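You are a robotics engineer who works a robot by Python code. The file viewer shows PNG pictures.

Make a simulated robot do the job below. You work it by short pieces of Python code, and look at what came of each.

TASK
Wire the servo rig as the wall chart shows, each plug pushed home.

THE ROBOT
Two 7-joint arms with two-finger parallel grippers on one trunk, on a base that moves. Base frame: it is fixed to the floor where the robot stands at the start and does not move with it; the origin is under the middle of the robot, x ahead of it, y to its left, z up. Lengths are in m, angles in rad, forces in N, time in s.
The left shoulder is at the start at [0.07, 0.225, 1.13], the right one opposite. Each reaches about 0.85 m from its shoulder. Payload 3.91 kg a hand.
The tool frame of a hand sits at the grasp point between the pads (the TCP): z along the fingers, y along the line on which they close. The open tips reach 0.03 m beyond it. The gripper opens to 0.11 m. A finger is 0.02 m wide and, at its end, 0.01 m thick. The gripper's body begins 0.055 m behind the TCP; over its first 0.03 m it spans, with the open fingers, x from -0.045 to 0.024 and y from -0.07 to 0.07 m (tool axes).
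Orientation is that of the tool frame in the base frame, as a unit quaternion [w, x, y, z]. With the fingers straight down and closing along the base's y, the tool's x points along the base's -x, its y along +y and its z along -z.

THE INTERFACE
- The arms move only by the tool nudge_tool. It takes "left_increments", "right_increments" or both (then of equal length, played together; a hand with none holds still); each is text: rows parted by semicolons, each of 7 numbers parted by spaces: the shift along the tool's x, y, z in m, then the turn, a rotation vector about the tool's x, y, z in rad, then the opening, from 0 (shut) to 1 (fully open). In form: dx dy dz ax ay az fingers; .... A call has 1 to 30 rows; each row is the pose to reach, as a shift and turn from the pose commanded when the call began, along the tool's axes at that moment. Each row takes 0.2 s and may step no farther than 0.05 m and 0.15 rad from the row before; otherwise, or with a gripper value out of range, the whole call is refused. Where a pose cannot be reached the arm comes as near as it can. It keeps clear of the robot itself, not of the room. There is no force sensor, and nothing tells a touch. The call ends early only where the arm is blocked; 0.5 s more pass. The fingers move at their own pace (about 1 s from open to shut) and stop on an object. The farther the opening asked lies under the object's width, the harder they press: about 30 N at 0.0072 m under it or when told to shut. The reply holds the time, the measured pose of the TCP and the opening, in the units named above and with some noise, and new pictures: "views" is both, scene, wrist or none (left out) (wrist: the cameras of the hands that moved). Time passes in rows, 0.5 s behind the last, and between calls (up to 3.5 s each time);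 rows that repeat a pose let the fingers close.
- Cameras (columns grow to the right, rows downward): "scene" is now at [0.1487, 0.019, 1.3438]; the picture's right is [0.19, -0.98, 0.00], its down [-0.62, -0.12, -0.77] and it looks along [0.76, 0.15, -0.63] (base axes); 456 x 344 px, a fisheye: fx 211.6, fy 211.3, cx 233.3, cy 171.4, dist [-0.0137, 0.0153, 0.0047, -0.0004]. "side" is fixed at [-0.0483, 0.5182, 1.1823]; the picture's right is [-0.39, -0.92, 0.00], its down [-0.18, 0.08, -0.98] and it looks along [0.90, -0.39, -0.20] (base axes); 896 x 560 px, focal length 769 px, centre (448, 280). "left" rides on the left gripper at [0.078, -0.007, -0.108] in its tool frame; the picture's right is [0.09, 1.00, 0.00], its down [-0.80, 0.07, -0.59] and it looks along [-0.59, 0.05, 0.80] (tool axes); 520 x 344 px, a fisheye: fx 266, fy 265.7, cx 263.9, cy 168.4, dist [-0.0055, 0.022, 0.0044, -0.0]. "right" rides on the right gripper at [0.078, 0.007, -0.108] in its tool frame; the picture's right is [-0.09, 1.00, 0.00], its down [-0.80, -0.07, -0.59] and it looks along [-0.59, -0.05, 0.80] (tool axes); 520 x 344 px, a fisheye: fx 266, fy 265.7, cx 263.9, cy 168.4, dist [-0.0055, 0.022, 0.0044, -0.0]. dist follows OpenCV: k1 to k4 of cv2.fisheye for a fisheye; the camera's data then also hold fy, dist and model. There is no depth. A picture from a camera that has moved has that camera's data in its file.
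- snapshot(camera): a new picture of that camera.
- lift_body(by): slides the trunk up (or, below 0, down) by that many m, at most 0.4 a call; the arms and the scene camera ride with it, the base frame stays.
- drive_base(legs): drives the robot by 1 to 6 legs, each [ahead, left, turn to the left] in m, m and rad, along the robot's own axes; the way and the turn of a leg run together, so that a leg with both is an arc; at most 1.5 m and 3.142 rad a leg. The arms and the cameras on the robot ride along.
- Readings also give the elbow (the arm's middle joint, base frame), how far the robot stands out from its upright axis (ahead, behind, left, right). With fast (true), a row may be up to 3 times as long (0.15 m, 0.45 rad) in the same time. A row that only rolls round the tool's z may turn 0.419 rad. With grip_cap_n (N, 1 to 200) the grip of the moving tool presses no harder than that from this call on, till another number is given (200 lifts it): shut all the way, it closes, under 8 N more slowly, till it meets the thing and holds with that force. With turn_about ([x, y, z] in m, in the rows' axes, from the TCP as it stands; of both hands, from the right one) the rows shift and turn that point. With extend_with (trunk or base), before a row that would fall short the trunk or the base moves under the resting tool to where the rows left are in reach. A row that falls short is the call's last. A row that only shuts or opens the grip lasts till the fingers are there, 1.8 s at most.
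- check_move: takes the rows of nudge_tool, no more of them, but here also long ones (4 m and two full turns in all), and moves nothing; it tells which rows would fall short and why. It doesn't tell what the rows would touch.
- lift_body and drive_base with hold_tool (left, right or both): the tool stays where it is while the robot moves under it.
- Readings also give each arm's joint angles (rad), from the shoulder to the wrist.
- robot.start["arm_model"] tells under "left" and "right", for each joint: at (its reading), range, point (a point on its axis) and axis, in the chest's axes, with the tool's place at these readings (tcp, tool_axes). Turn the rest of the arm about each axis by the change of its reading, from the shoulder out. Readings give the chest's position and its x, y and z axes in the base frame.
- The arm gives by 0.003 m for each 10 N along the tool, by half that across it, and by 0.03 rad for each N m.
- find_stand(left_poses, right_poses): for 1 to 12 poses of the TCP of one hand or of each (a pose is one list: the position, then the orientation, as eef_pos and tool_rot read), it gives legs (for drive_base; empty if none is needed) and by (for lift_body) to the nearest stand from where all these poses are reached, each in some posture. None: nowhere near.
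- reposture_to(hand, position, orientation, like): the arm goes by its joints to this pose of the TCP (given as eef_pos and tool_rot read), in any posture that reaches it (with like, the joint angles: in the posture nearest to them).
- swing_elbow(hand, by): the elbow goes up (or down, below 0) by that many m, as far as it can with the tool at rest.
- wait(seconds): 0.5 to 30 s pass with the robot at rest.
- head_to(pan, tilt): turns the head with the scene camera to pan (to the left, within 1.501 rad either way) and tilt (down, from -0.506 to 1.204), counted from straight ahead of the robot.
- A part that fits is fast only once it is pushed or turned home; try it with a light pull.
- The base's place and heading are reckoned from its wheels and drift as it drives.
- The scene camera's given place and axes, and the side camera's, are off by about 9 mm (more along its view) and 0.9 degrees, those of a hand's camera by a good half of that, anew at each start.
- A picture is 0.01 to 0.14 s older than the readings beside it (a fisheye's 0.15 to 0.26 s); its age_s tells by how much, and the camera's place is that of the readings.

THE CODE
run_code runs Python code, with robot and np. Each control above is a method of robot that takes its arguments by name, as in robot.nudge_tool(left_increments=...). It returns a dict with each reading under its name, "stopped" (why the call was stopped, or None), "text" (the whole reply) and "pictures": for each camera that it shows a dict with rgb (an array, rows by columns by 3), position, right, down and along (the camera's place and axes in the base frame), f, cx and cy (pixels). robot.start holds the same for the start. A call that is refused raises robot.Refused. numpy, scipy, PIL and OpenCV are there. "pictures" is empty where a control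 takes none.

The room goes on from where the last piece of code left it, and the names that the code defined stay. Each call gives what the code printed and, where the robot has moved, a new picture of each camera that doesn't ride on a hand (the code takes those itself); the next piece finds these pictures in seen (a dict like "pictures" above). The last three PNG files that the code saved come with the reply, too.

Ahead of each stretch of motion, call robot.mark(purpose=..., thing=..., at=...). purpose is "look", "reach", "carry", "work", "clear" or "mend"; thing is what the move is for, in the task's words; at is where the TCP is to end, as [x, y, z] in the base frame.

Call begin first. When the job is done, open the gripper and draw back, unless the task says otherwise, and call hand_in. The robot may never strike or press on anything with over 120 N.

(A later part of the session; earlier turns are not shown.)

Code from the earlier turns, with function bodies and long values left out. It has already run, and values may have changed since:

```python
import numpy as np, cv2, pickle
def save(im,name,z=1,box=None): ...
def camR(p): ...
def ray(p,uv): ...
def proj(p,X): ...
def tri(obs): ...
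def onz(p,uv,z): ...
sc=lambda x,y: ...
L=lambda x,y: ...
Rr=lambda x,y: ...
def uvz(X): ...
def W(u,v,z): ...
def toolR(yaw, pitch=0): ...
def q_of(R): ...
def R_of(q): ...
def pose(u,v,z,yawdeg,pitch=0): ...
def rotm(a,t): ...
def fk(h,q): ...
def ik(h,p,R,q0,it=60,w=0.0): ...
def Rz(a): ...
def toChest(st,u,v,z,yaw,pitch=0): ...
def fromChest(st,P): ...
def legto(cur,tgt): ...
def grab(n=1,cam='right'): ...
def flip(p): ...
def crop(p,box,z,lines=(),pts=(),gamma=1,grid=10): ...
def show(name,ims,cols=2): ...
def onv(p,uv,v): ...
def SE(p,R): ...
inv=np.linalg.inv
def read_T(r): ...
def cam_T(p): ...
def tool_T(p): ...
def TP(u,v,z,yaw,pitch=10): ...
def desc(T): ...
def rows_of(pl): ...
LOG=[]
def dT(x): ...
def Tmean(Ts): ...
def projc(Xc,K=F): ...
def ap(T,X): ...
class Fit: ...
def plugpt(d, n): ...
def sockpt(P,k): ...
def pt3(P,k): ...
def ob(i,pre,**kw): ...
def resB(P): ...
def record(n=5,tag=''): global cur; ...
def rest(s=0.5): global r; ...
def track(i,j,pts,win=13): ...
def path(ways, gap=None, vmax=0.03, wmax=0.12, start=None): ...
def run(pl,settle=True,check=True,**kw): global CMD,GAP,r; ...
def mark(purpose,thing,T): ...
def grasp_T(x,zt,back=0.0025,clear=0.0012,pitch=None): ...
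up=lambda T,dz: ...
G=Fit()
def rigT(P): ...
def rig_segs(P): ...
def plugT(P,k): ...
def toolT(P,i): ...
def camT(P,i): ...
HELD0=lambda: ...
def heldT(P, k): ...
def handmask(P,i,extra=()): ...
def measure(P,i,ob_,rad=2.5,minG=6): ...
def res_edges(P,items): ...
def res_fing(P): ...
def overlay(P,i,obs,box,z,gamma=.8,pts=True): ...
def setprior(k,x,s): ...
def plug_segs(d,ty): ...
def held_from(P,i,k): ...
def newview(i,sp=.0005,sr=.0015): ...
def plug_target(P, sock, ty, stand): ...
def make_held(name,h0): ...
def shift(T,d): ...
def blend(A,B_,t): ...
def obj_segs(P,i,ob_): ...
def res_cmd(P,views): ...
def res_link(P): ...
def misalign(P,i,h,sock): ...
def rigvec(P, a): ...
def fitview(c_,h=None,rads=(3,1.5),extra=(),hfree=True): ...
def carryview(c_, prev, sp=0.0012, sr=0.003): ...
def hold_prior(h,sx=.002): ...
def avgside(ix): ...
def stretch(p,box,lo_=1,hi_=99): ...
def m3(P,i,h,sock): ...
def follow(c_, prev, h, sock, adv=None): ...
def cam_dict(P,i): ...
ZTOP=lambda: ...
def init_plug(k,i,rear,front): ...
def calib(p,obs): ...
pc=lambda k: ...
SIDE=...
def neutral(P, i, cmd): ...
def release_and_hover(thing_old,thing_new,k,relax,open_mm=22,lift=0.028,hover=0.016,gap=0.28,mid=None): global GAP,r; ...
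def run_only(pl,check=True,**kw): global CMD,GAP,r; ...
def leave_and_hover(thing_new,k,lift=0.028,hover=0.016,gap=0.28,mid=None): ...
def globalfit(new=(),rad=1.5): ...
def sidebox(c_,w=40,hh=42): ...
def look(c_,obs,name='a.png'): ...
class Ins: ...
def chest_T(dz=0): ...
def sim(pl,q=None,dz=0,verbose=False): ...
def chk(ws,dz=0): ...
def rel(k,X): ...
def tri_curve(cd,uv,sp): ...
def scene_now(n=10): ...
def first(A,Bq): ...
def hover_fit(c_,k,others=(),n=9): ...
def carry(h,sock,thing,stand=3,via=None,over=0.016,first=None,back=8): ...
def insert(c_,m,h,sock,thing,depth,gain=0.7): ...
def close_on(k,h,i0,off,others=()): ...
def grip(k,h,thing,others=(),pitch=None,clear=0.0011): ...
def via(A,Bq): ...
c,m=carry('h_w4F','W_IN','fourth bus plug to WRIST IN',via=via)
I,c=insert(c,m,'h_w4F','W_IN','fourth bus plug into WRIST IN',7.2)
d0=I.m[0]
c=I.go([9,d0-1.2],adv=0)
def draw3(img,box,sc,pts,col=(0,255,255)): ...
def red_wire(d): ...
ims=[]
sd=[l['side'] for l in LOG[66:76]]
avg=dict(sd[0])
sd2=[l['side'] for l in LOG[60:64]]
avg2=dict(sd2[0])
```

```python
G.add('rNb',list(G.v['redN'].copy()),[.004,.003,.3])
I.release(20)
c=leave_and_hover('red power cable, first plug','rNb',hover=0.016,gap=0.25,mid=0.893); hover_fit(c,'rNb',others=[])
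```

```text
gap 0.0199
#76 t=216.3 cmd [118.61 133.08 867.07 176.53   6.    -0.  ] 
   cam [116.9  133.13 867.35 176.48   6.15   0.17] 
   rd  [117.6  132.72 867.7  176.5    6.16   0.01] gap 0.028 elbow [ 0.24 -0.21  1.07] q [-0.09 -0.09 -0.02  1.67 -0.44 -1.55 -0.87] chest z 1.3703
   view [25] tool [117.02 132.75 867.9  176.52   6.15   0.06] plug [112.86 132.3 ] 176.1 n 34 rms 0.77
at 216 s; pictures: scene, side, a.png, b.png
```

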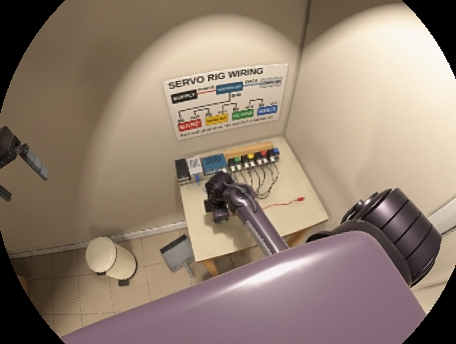

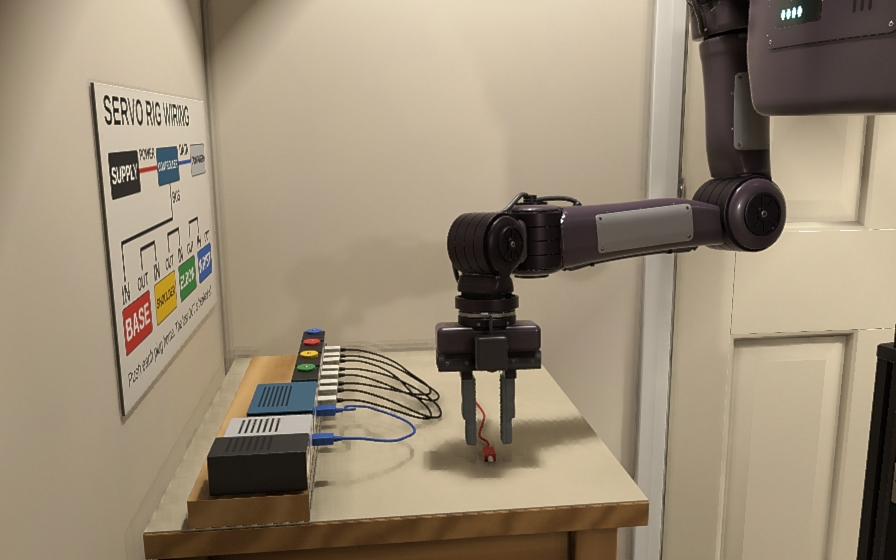

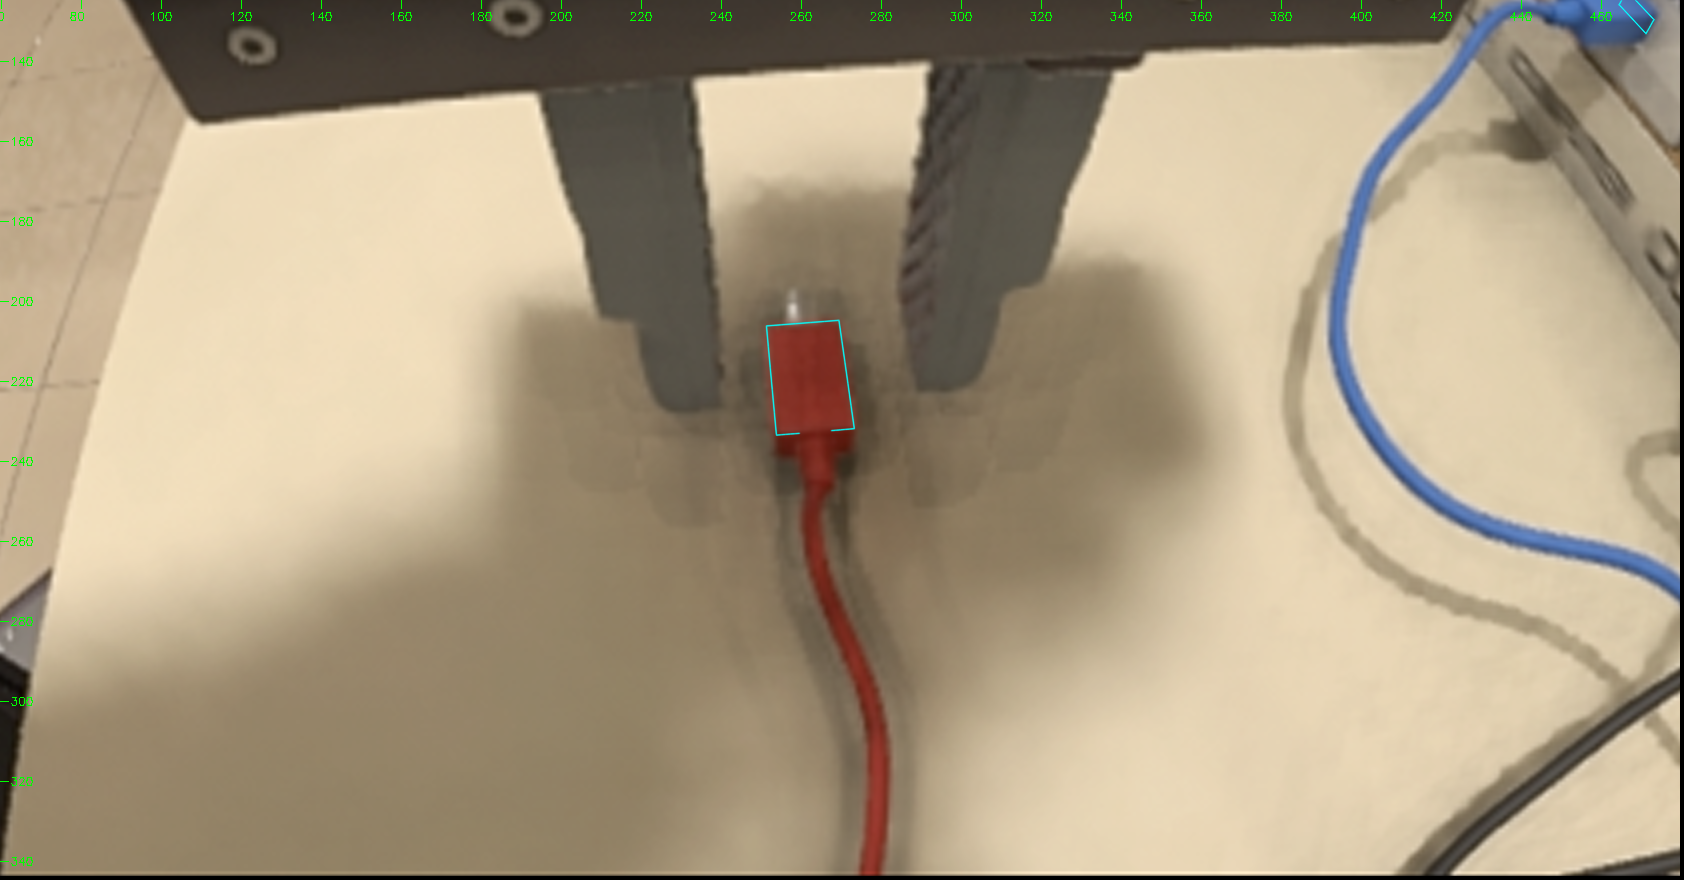

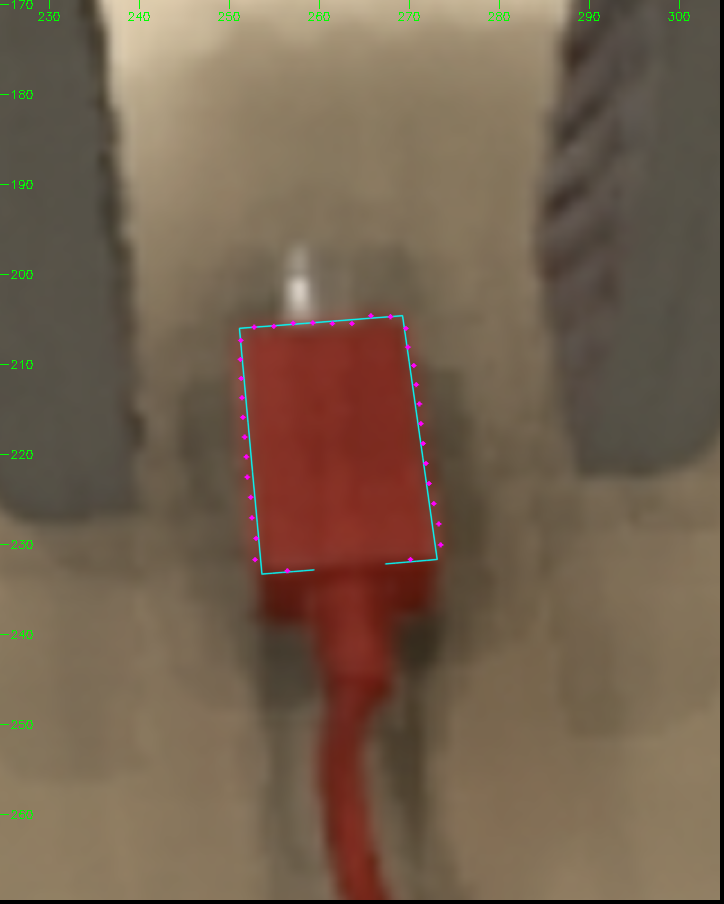

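```python
c=grip('rNb','h_rN','red power cable, first plug',others=[])
```

```text
#77 t=218.8 cmd [119.49 132.56 850.65 176.14   6.     0.  ] 
   cam [117.43 133.11 852.29 175.95   6.1    0.15] 
   rd  [116.09 131.45 853.   175.92   6.01   0.25] gap 0.0121 elbow [ 0.24 -0.21  1.07] q [-0.09 -0.07 -0.04  1.63 -0.43 -1.51 -0.86] chest z 1.3703
   tool [116.75 131.98 852.25 175.99   6.05   0.2 ] n 21 plug in tool [-0.82 -0.15 29.28 -3.5   0.91  2.62]
   held [-1.06  0.2  29.28  0.26  0.9   1.27]
at 219 s; pictures: scene, side, c.png
```

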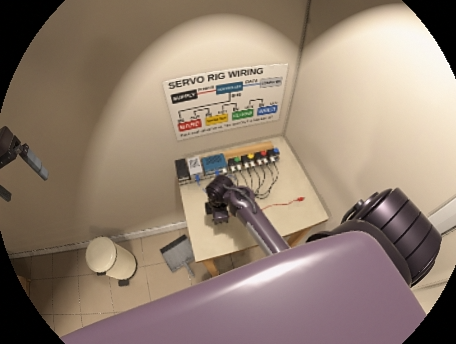

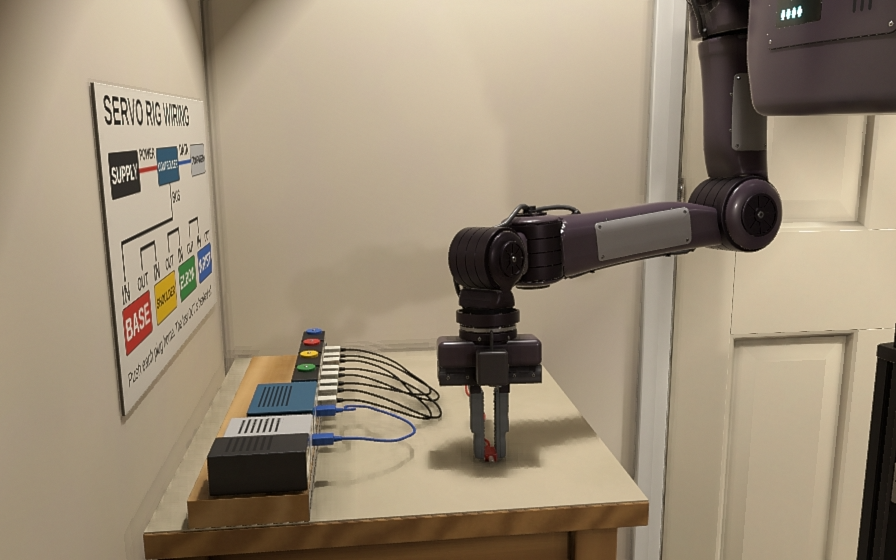

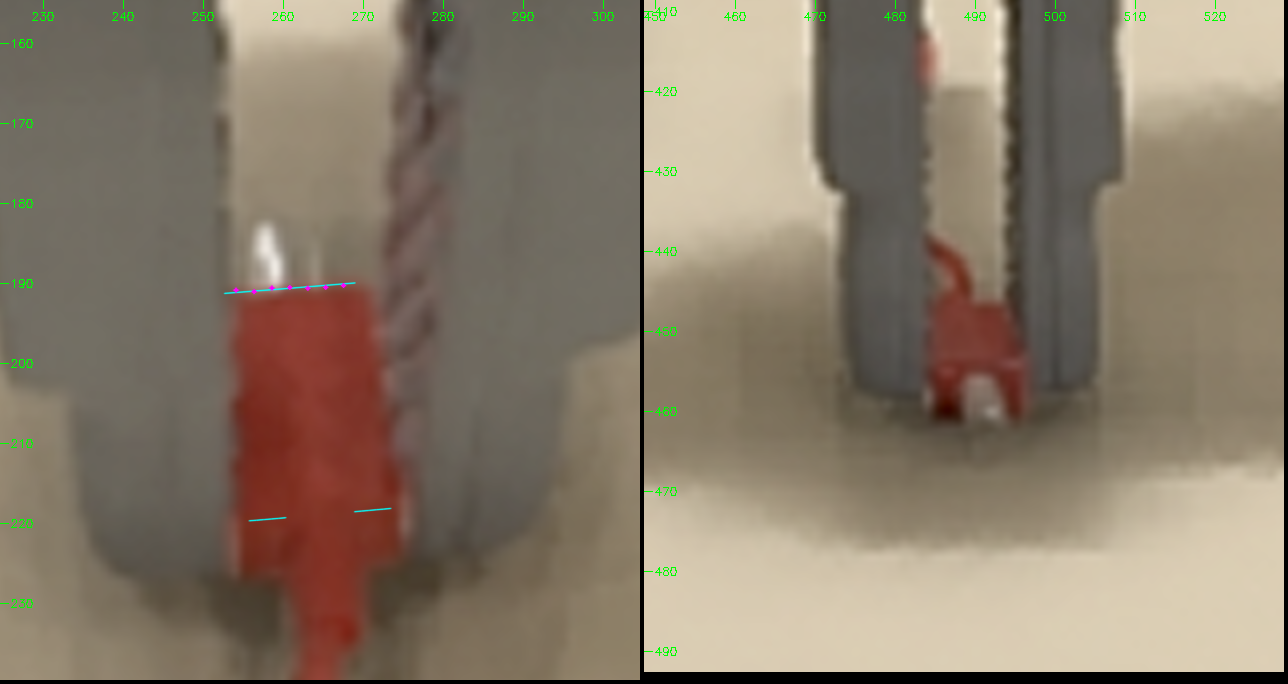

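```python
def first(A,Bq):
    w1=blend(A,Bq,0.04); w1[:3,3]=A[:3,3]+[-.006,.001,.020]
    w2=blend(A,Bq,0.35); w2[:3,3]=[0.055,0.150,Bq[2,3]-0.004]
    w3=blend(A,Bq,0.80); w3[:3,3]=[Bq[0,3]+.001,0.205,Bq[2,3]+0.001]
    w4=blend(A,Bq,0.97); w4[:3,3]=[Bq[0,3],0.250,Bq[2,3]+0.001]
    return [w1,w2,w3,w4]
c,m=carry('h_rN','SUP','red plug to SUPPLY',stand=3.5,first=first,over=0); look(c,['rig','h_rN'])
```

```text
#78 t=223.9 cmd [ 28.08 299.02 893.22  88.87   6.05  -0.02] 
   cam [ 27.74 300.36 893.71  88.96   6.17   0.  ] 
   rd  [ 25.82 298.04 894.4   88.81   6.23  -0.04] gap 0.0121 elbow [ 0.18 -0.05  1.12] q [ 0.52 -0.16 -0.29  0.98  0.31 -1.42  0.23] chest z 1.3693
   fit [ 0.62 71.  ] held [-1.04  0.2  29.28  0.3   1.09  1.13] 
   nose (in,left,up; roll,pitch,yaw) [-2.79  0.04  0.52 -0.06 -0.14 -0.05]
at 224 s; pictures: scene, side, a.png, b.png
```

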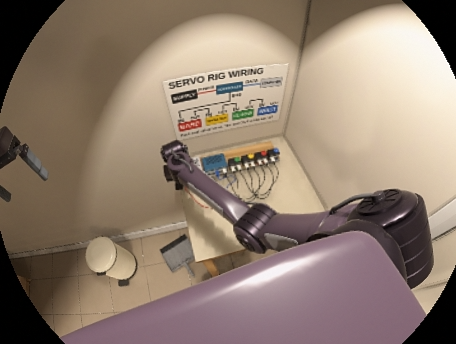

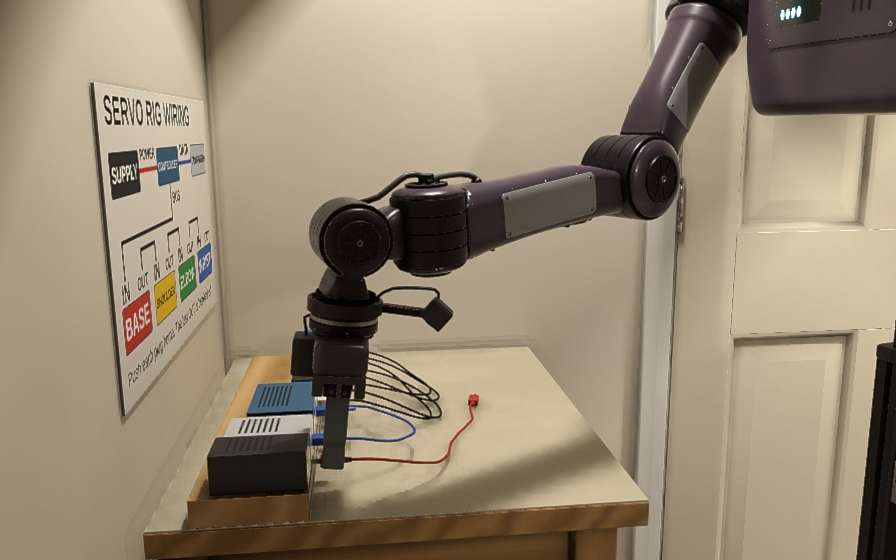

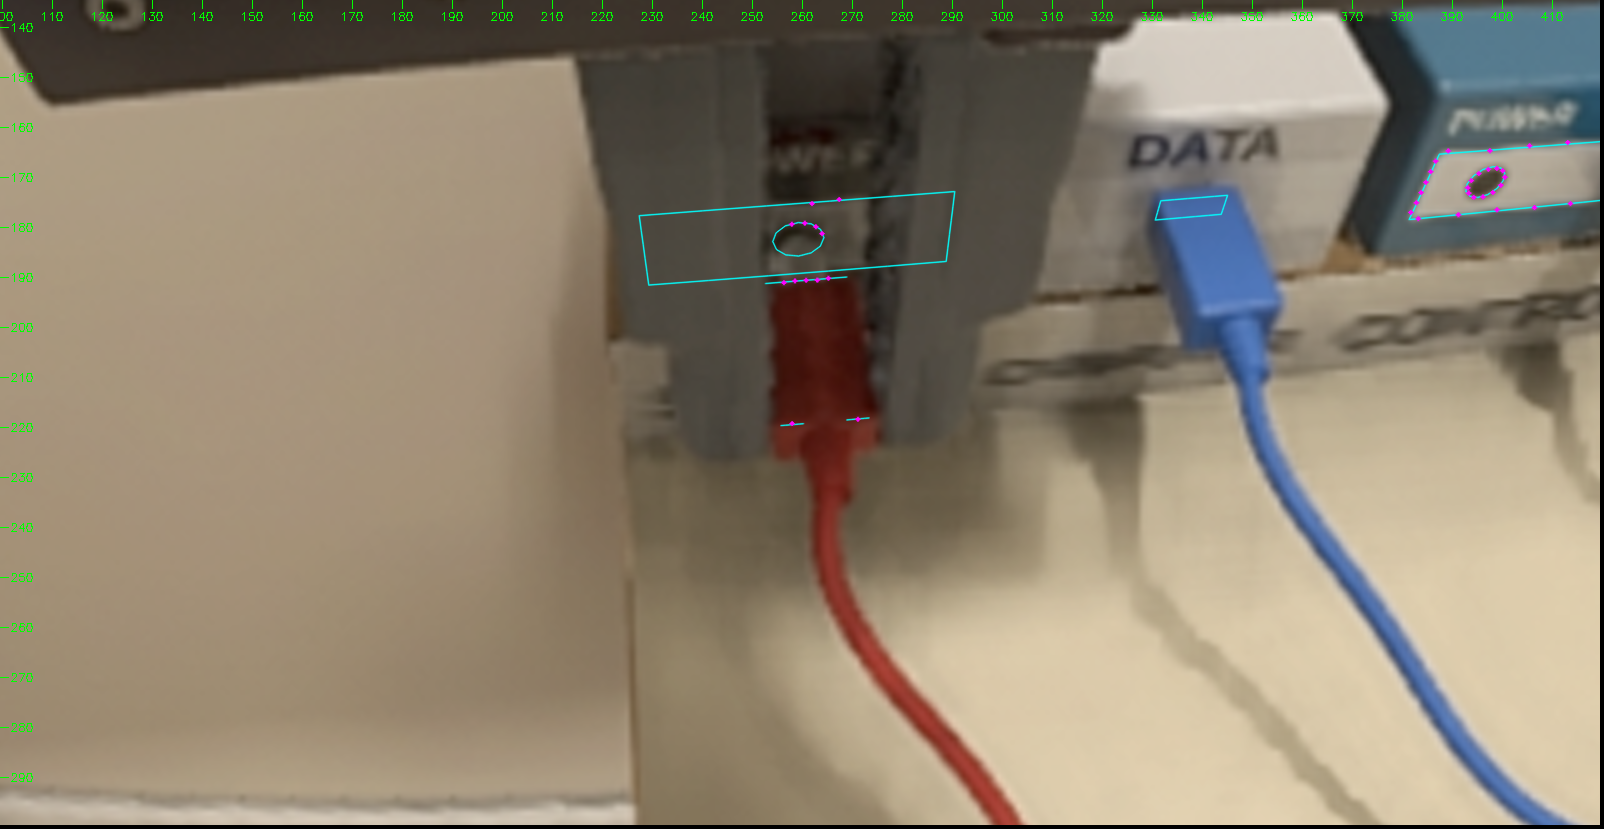

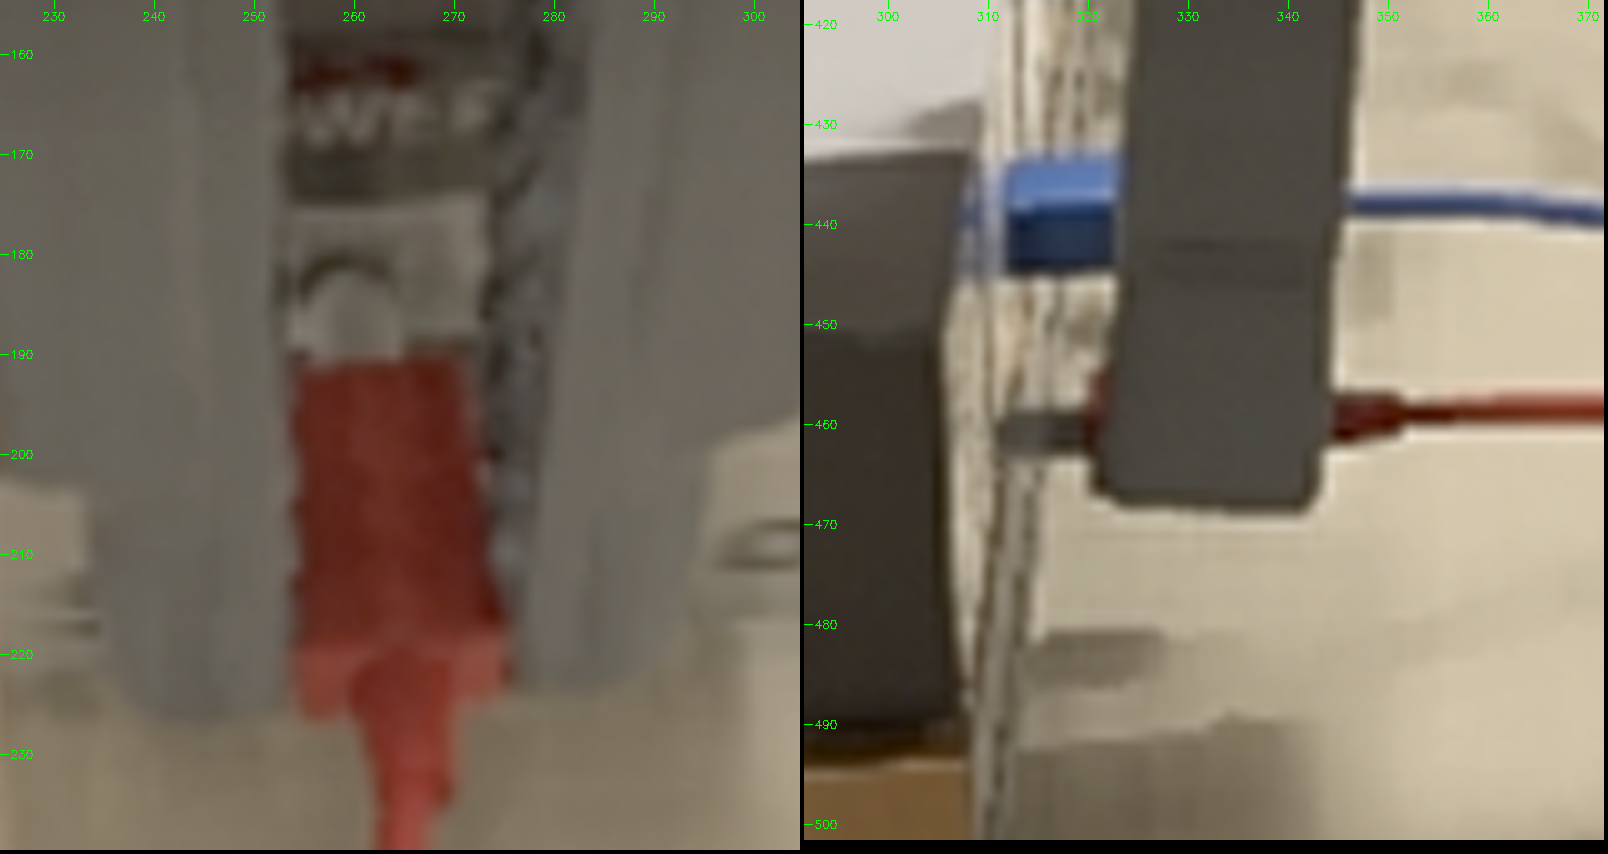

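```python
G.v['dim_r'][3]=0.0088
m=misalign(G.v,c['i'],'h_rN','SUP'); print(m)
I,c=insert(c,m,'h_rN','SUP','red plug into SUPPLY',8.8)
```

```text
[-1.99  0.04  0.52 -0.06 -0.14 -0.05]
#79 t=225.6 cmd [ 28.18 307.01 892.82  88.87   6.05  -0.02] 
   cam [ 27.09 304.04 893.72  89.     5.72  -0.1 ] 
   rd  [ 25.93 304.2  893.3   89.12   5.76  -0.13] gap 0.0121 elbow [ 0.18 -0.04  1.13] q [ 0.55 -0.17 -0.27  0.93  0.3  -1.41  0.23] chest z 1.3695
   fit [ 0.74 55.  ] nose (in,left,up; roll,pitch,yaw) [ 2.82  0.35 -0.23 -0.15  0.33 -0.  ]
   commanded in 6 lag 3.18
#80 t=226.9 cmd [ 28.33 315.3  892.82  88.87   6.05  -0.02] 
   cam [ 26.48 311.03 893.71  89.05   5.52  -0.11] 
   rd  [ 26.32 309.   893.6   88.96   5.44  -0.17] gap 0.0121 elbow [ 0.17 -0.03  1.14] q [ 0.58 -0.18 -0.25  0.88  0.28 -1.39  0.23] chest z 1.3692
   fit [ 1.04 52.  ] nose (in,left,up; roll,pitch,yaw) [ 8.71  0.5  -0.24 -0.19  0.58  0.03]
   commanded in 14.3 lag 5.59
at 227 s; pictures: scene, side, a.png, b.png
```

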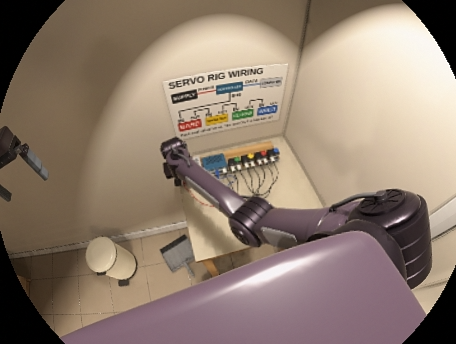

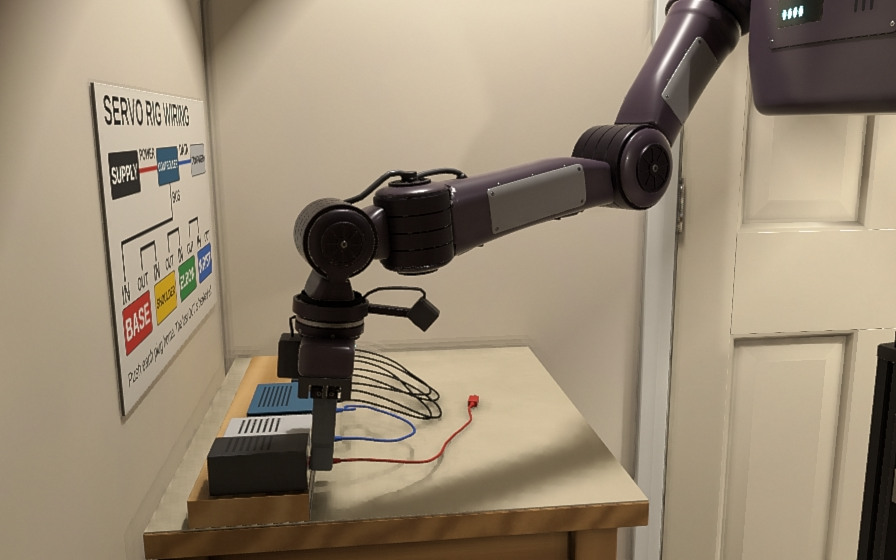

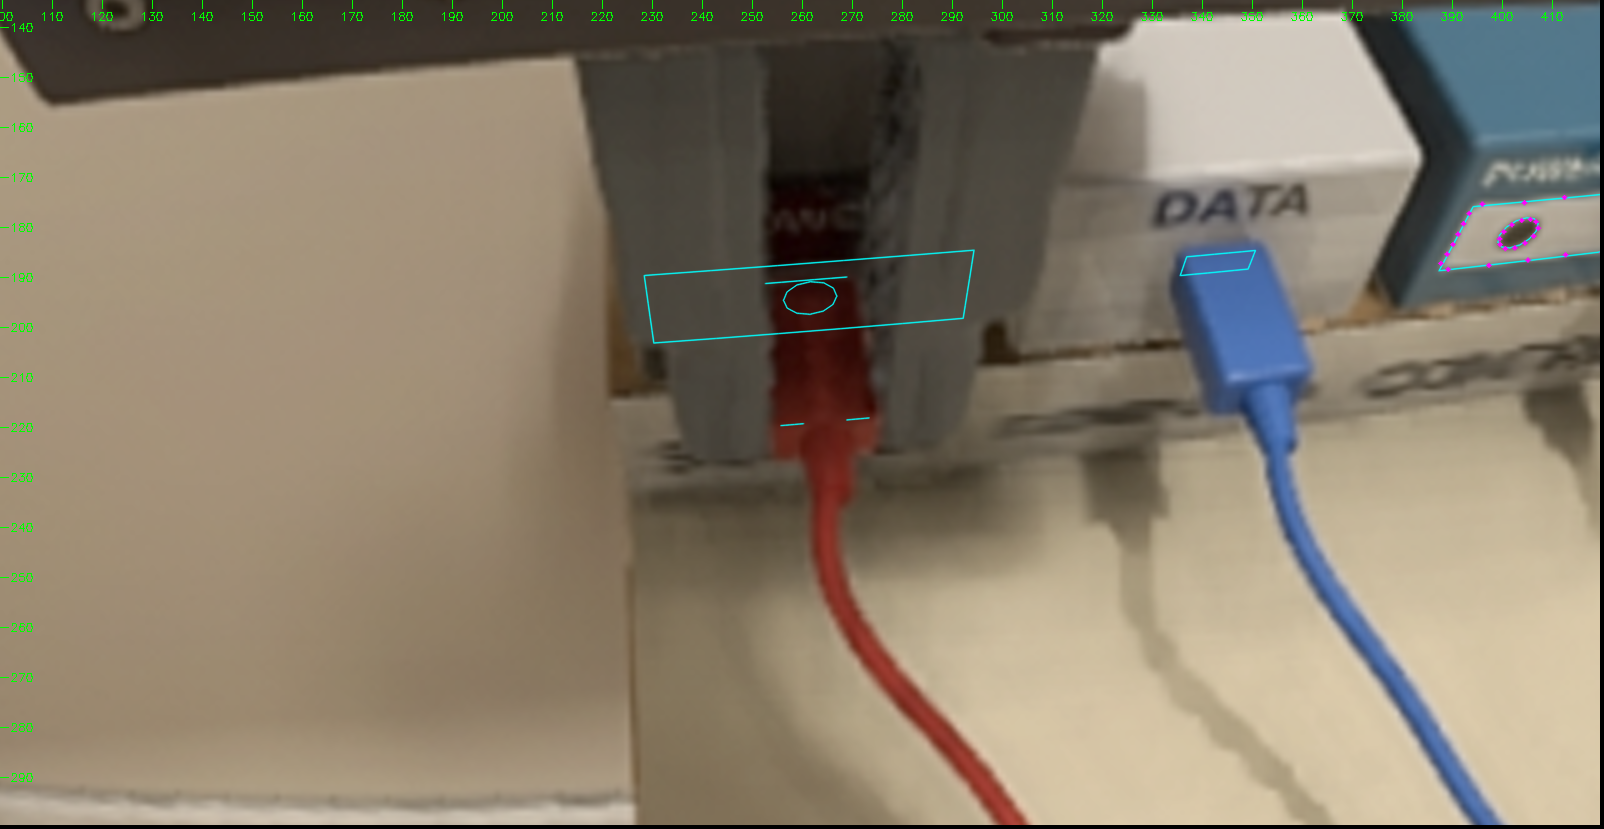

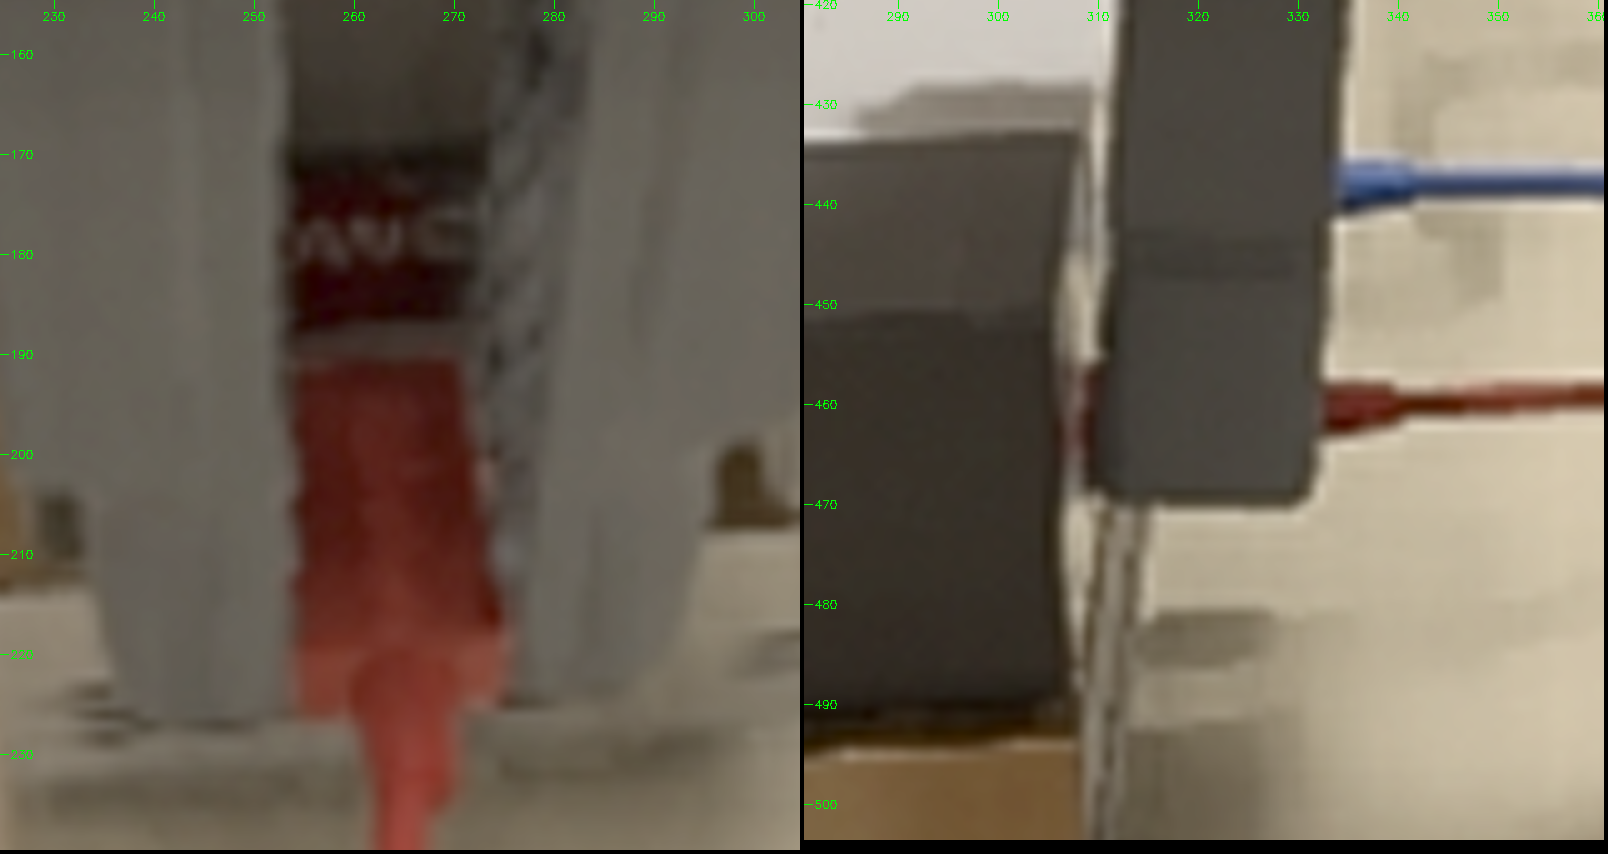

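```python
d0=I.m[0]; c=I.go([10.8,d0-1.2],adv=0); print(d0,I.m[0])
gs=scene_now()
show('a.png',[crop(gs,(240,180,300,230),13),crop(c['side'],(450,385,495,425),18)],2)
show('b.png',[crop(c,(0,0,520,344),3)])
```

```text
#81 t=228.1 cmd [ 28.21 308.52 892.82  88.87   6.05  -0.02] 
   cam [ 27.44 310.2  892.28  89.03   6.16   0.05] 
   rd  [ 26.31 308.68 893.4   88.8    6.07  -0.07] gap 0.0121 elbow [ 0.18 -0.04  1.13] q [ 0.56 -0.17 -0.27  0.92  0.29 -1.4   0.23] chest z 1.3697
   fit [ 0.74 52.  ] nose (in,left,up; roll,pitch,yaw) [ 8.86  0.38 -0.23 -0.13 -0.07 -0.06]
   commanded in 7.510000000000001 lag -1.35
8.71 8.86
at 228 s; pictures: scene, side, a.png, b.png
```

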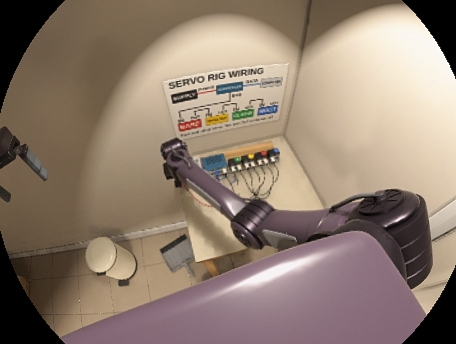

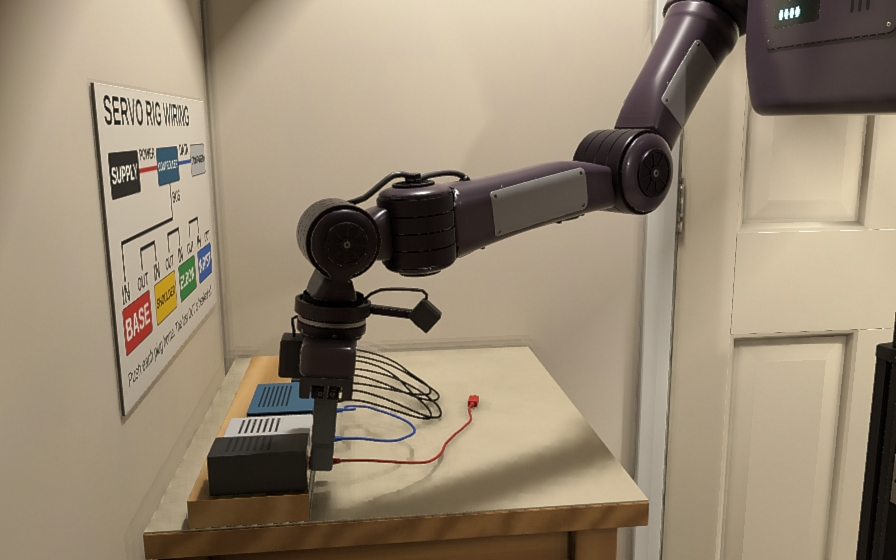

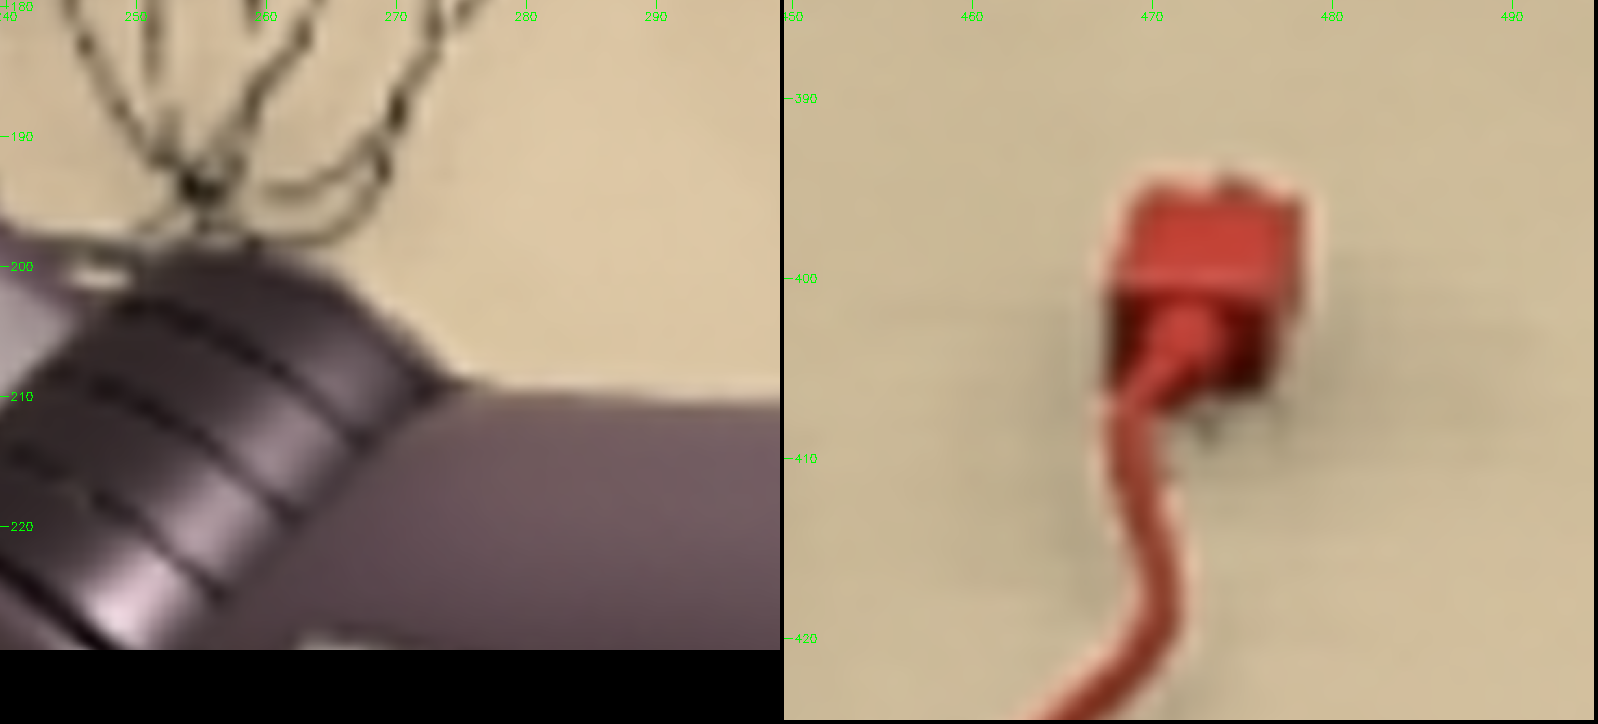

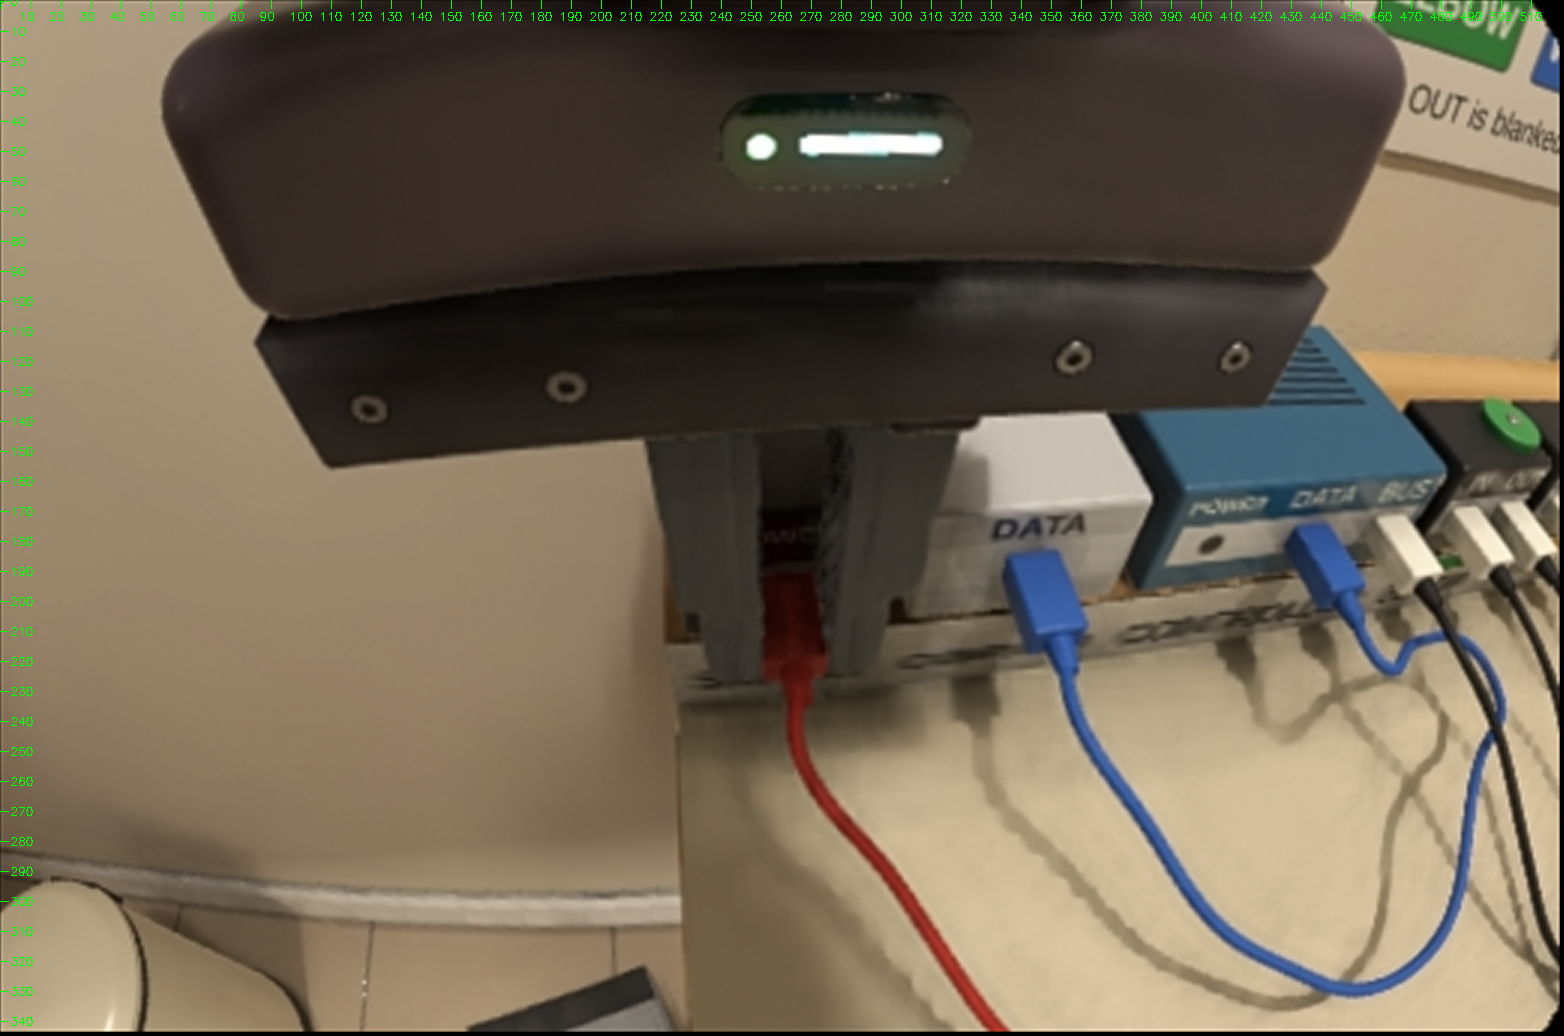

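```python
P=np.array([onz(SIDE,p,ZTOP()) for p in [(467.6,400.5),(477.2,401.0),(478.6,395.6),(469.2,395.0)]])
print(P.round(4),P.mean(0), np.degrees(np.arctan2(*((P[2]+P[3]-P[0]-P[1])[[1,0]]))))
Pr=np.array([onz(SIDE,p,ZTOP()) for p in [(484.0,454.4),(495.2,454.2),(493.3,446.5),(482.4,446.9)]])
print('ref redN',Pr.mean(0),G.v['rNb'],np.degrees(np.arctan2(*((Pr[0]+Pr[1]-Pr[2]-Pr[3])[[1,0]]))))
print('bus apex',onz(SIDE,(441,410),0.822),onz(SIDE,(439,398),0.822),onz(SIDE,(432,419),0.822))
```

```text
[[0.2716 0.1311 0.8272]
 [0.2676 0.1191 0.8272]
 [0.2874 0.1137 0.8272]
 [0.292  0.1257 0.8272]] [0.2797 0.1224 0.8272] -15.03343965258236
ref redN [0.1114 0.1333 0.8272] [0.1129 0.1323 3.0743] 174.7160202284009
bus apex [0.2573 0.1682 0.822 ] [0.302  0.1652 0.822 ] [0.2284 0.1831 0.822 ]
at 228 s; pictures: none, as the robot has not moved
```

```python
G.add('rFb',[0.2817,0.1215,np.radians(-14)],[.004,.003,.3])
I.release(21)
c=leave_and_hover('red power cable, second plug','rFb',hover=0.016,gap=0.25,mid=0.893); hover_fit(c,'rFb',others=[])
show('c.png',[crop(c['side'],(290,395,370,480),11,gamma=.8)])
```

```text
gap 0.0209
#82 t=234.6 cmd [277.31 123.49 867.07 -14.     6.     0.  ] 
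   cam [275.35 122.87 867.37 -13.73   5.94  -0.09] 
   rd  [275.68 122.66 867.5  -13.84   5.95  -0.08] gap 0.0279 elbow [ 0.32 -0.19  1.07] q [-0.08  0.19 -0.22  1.67  1.17 -1.66  1.05] chest z 1.3702
   view [20] tool [276.14 122.35 867.53 -13.83   5.96  -0.08] plug [281.3  122.48] -16.4 n 33 rms 0.93
at 235 s; pictures: scene, side, a.png, b.png, c.png
```

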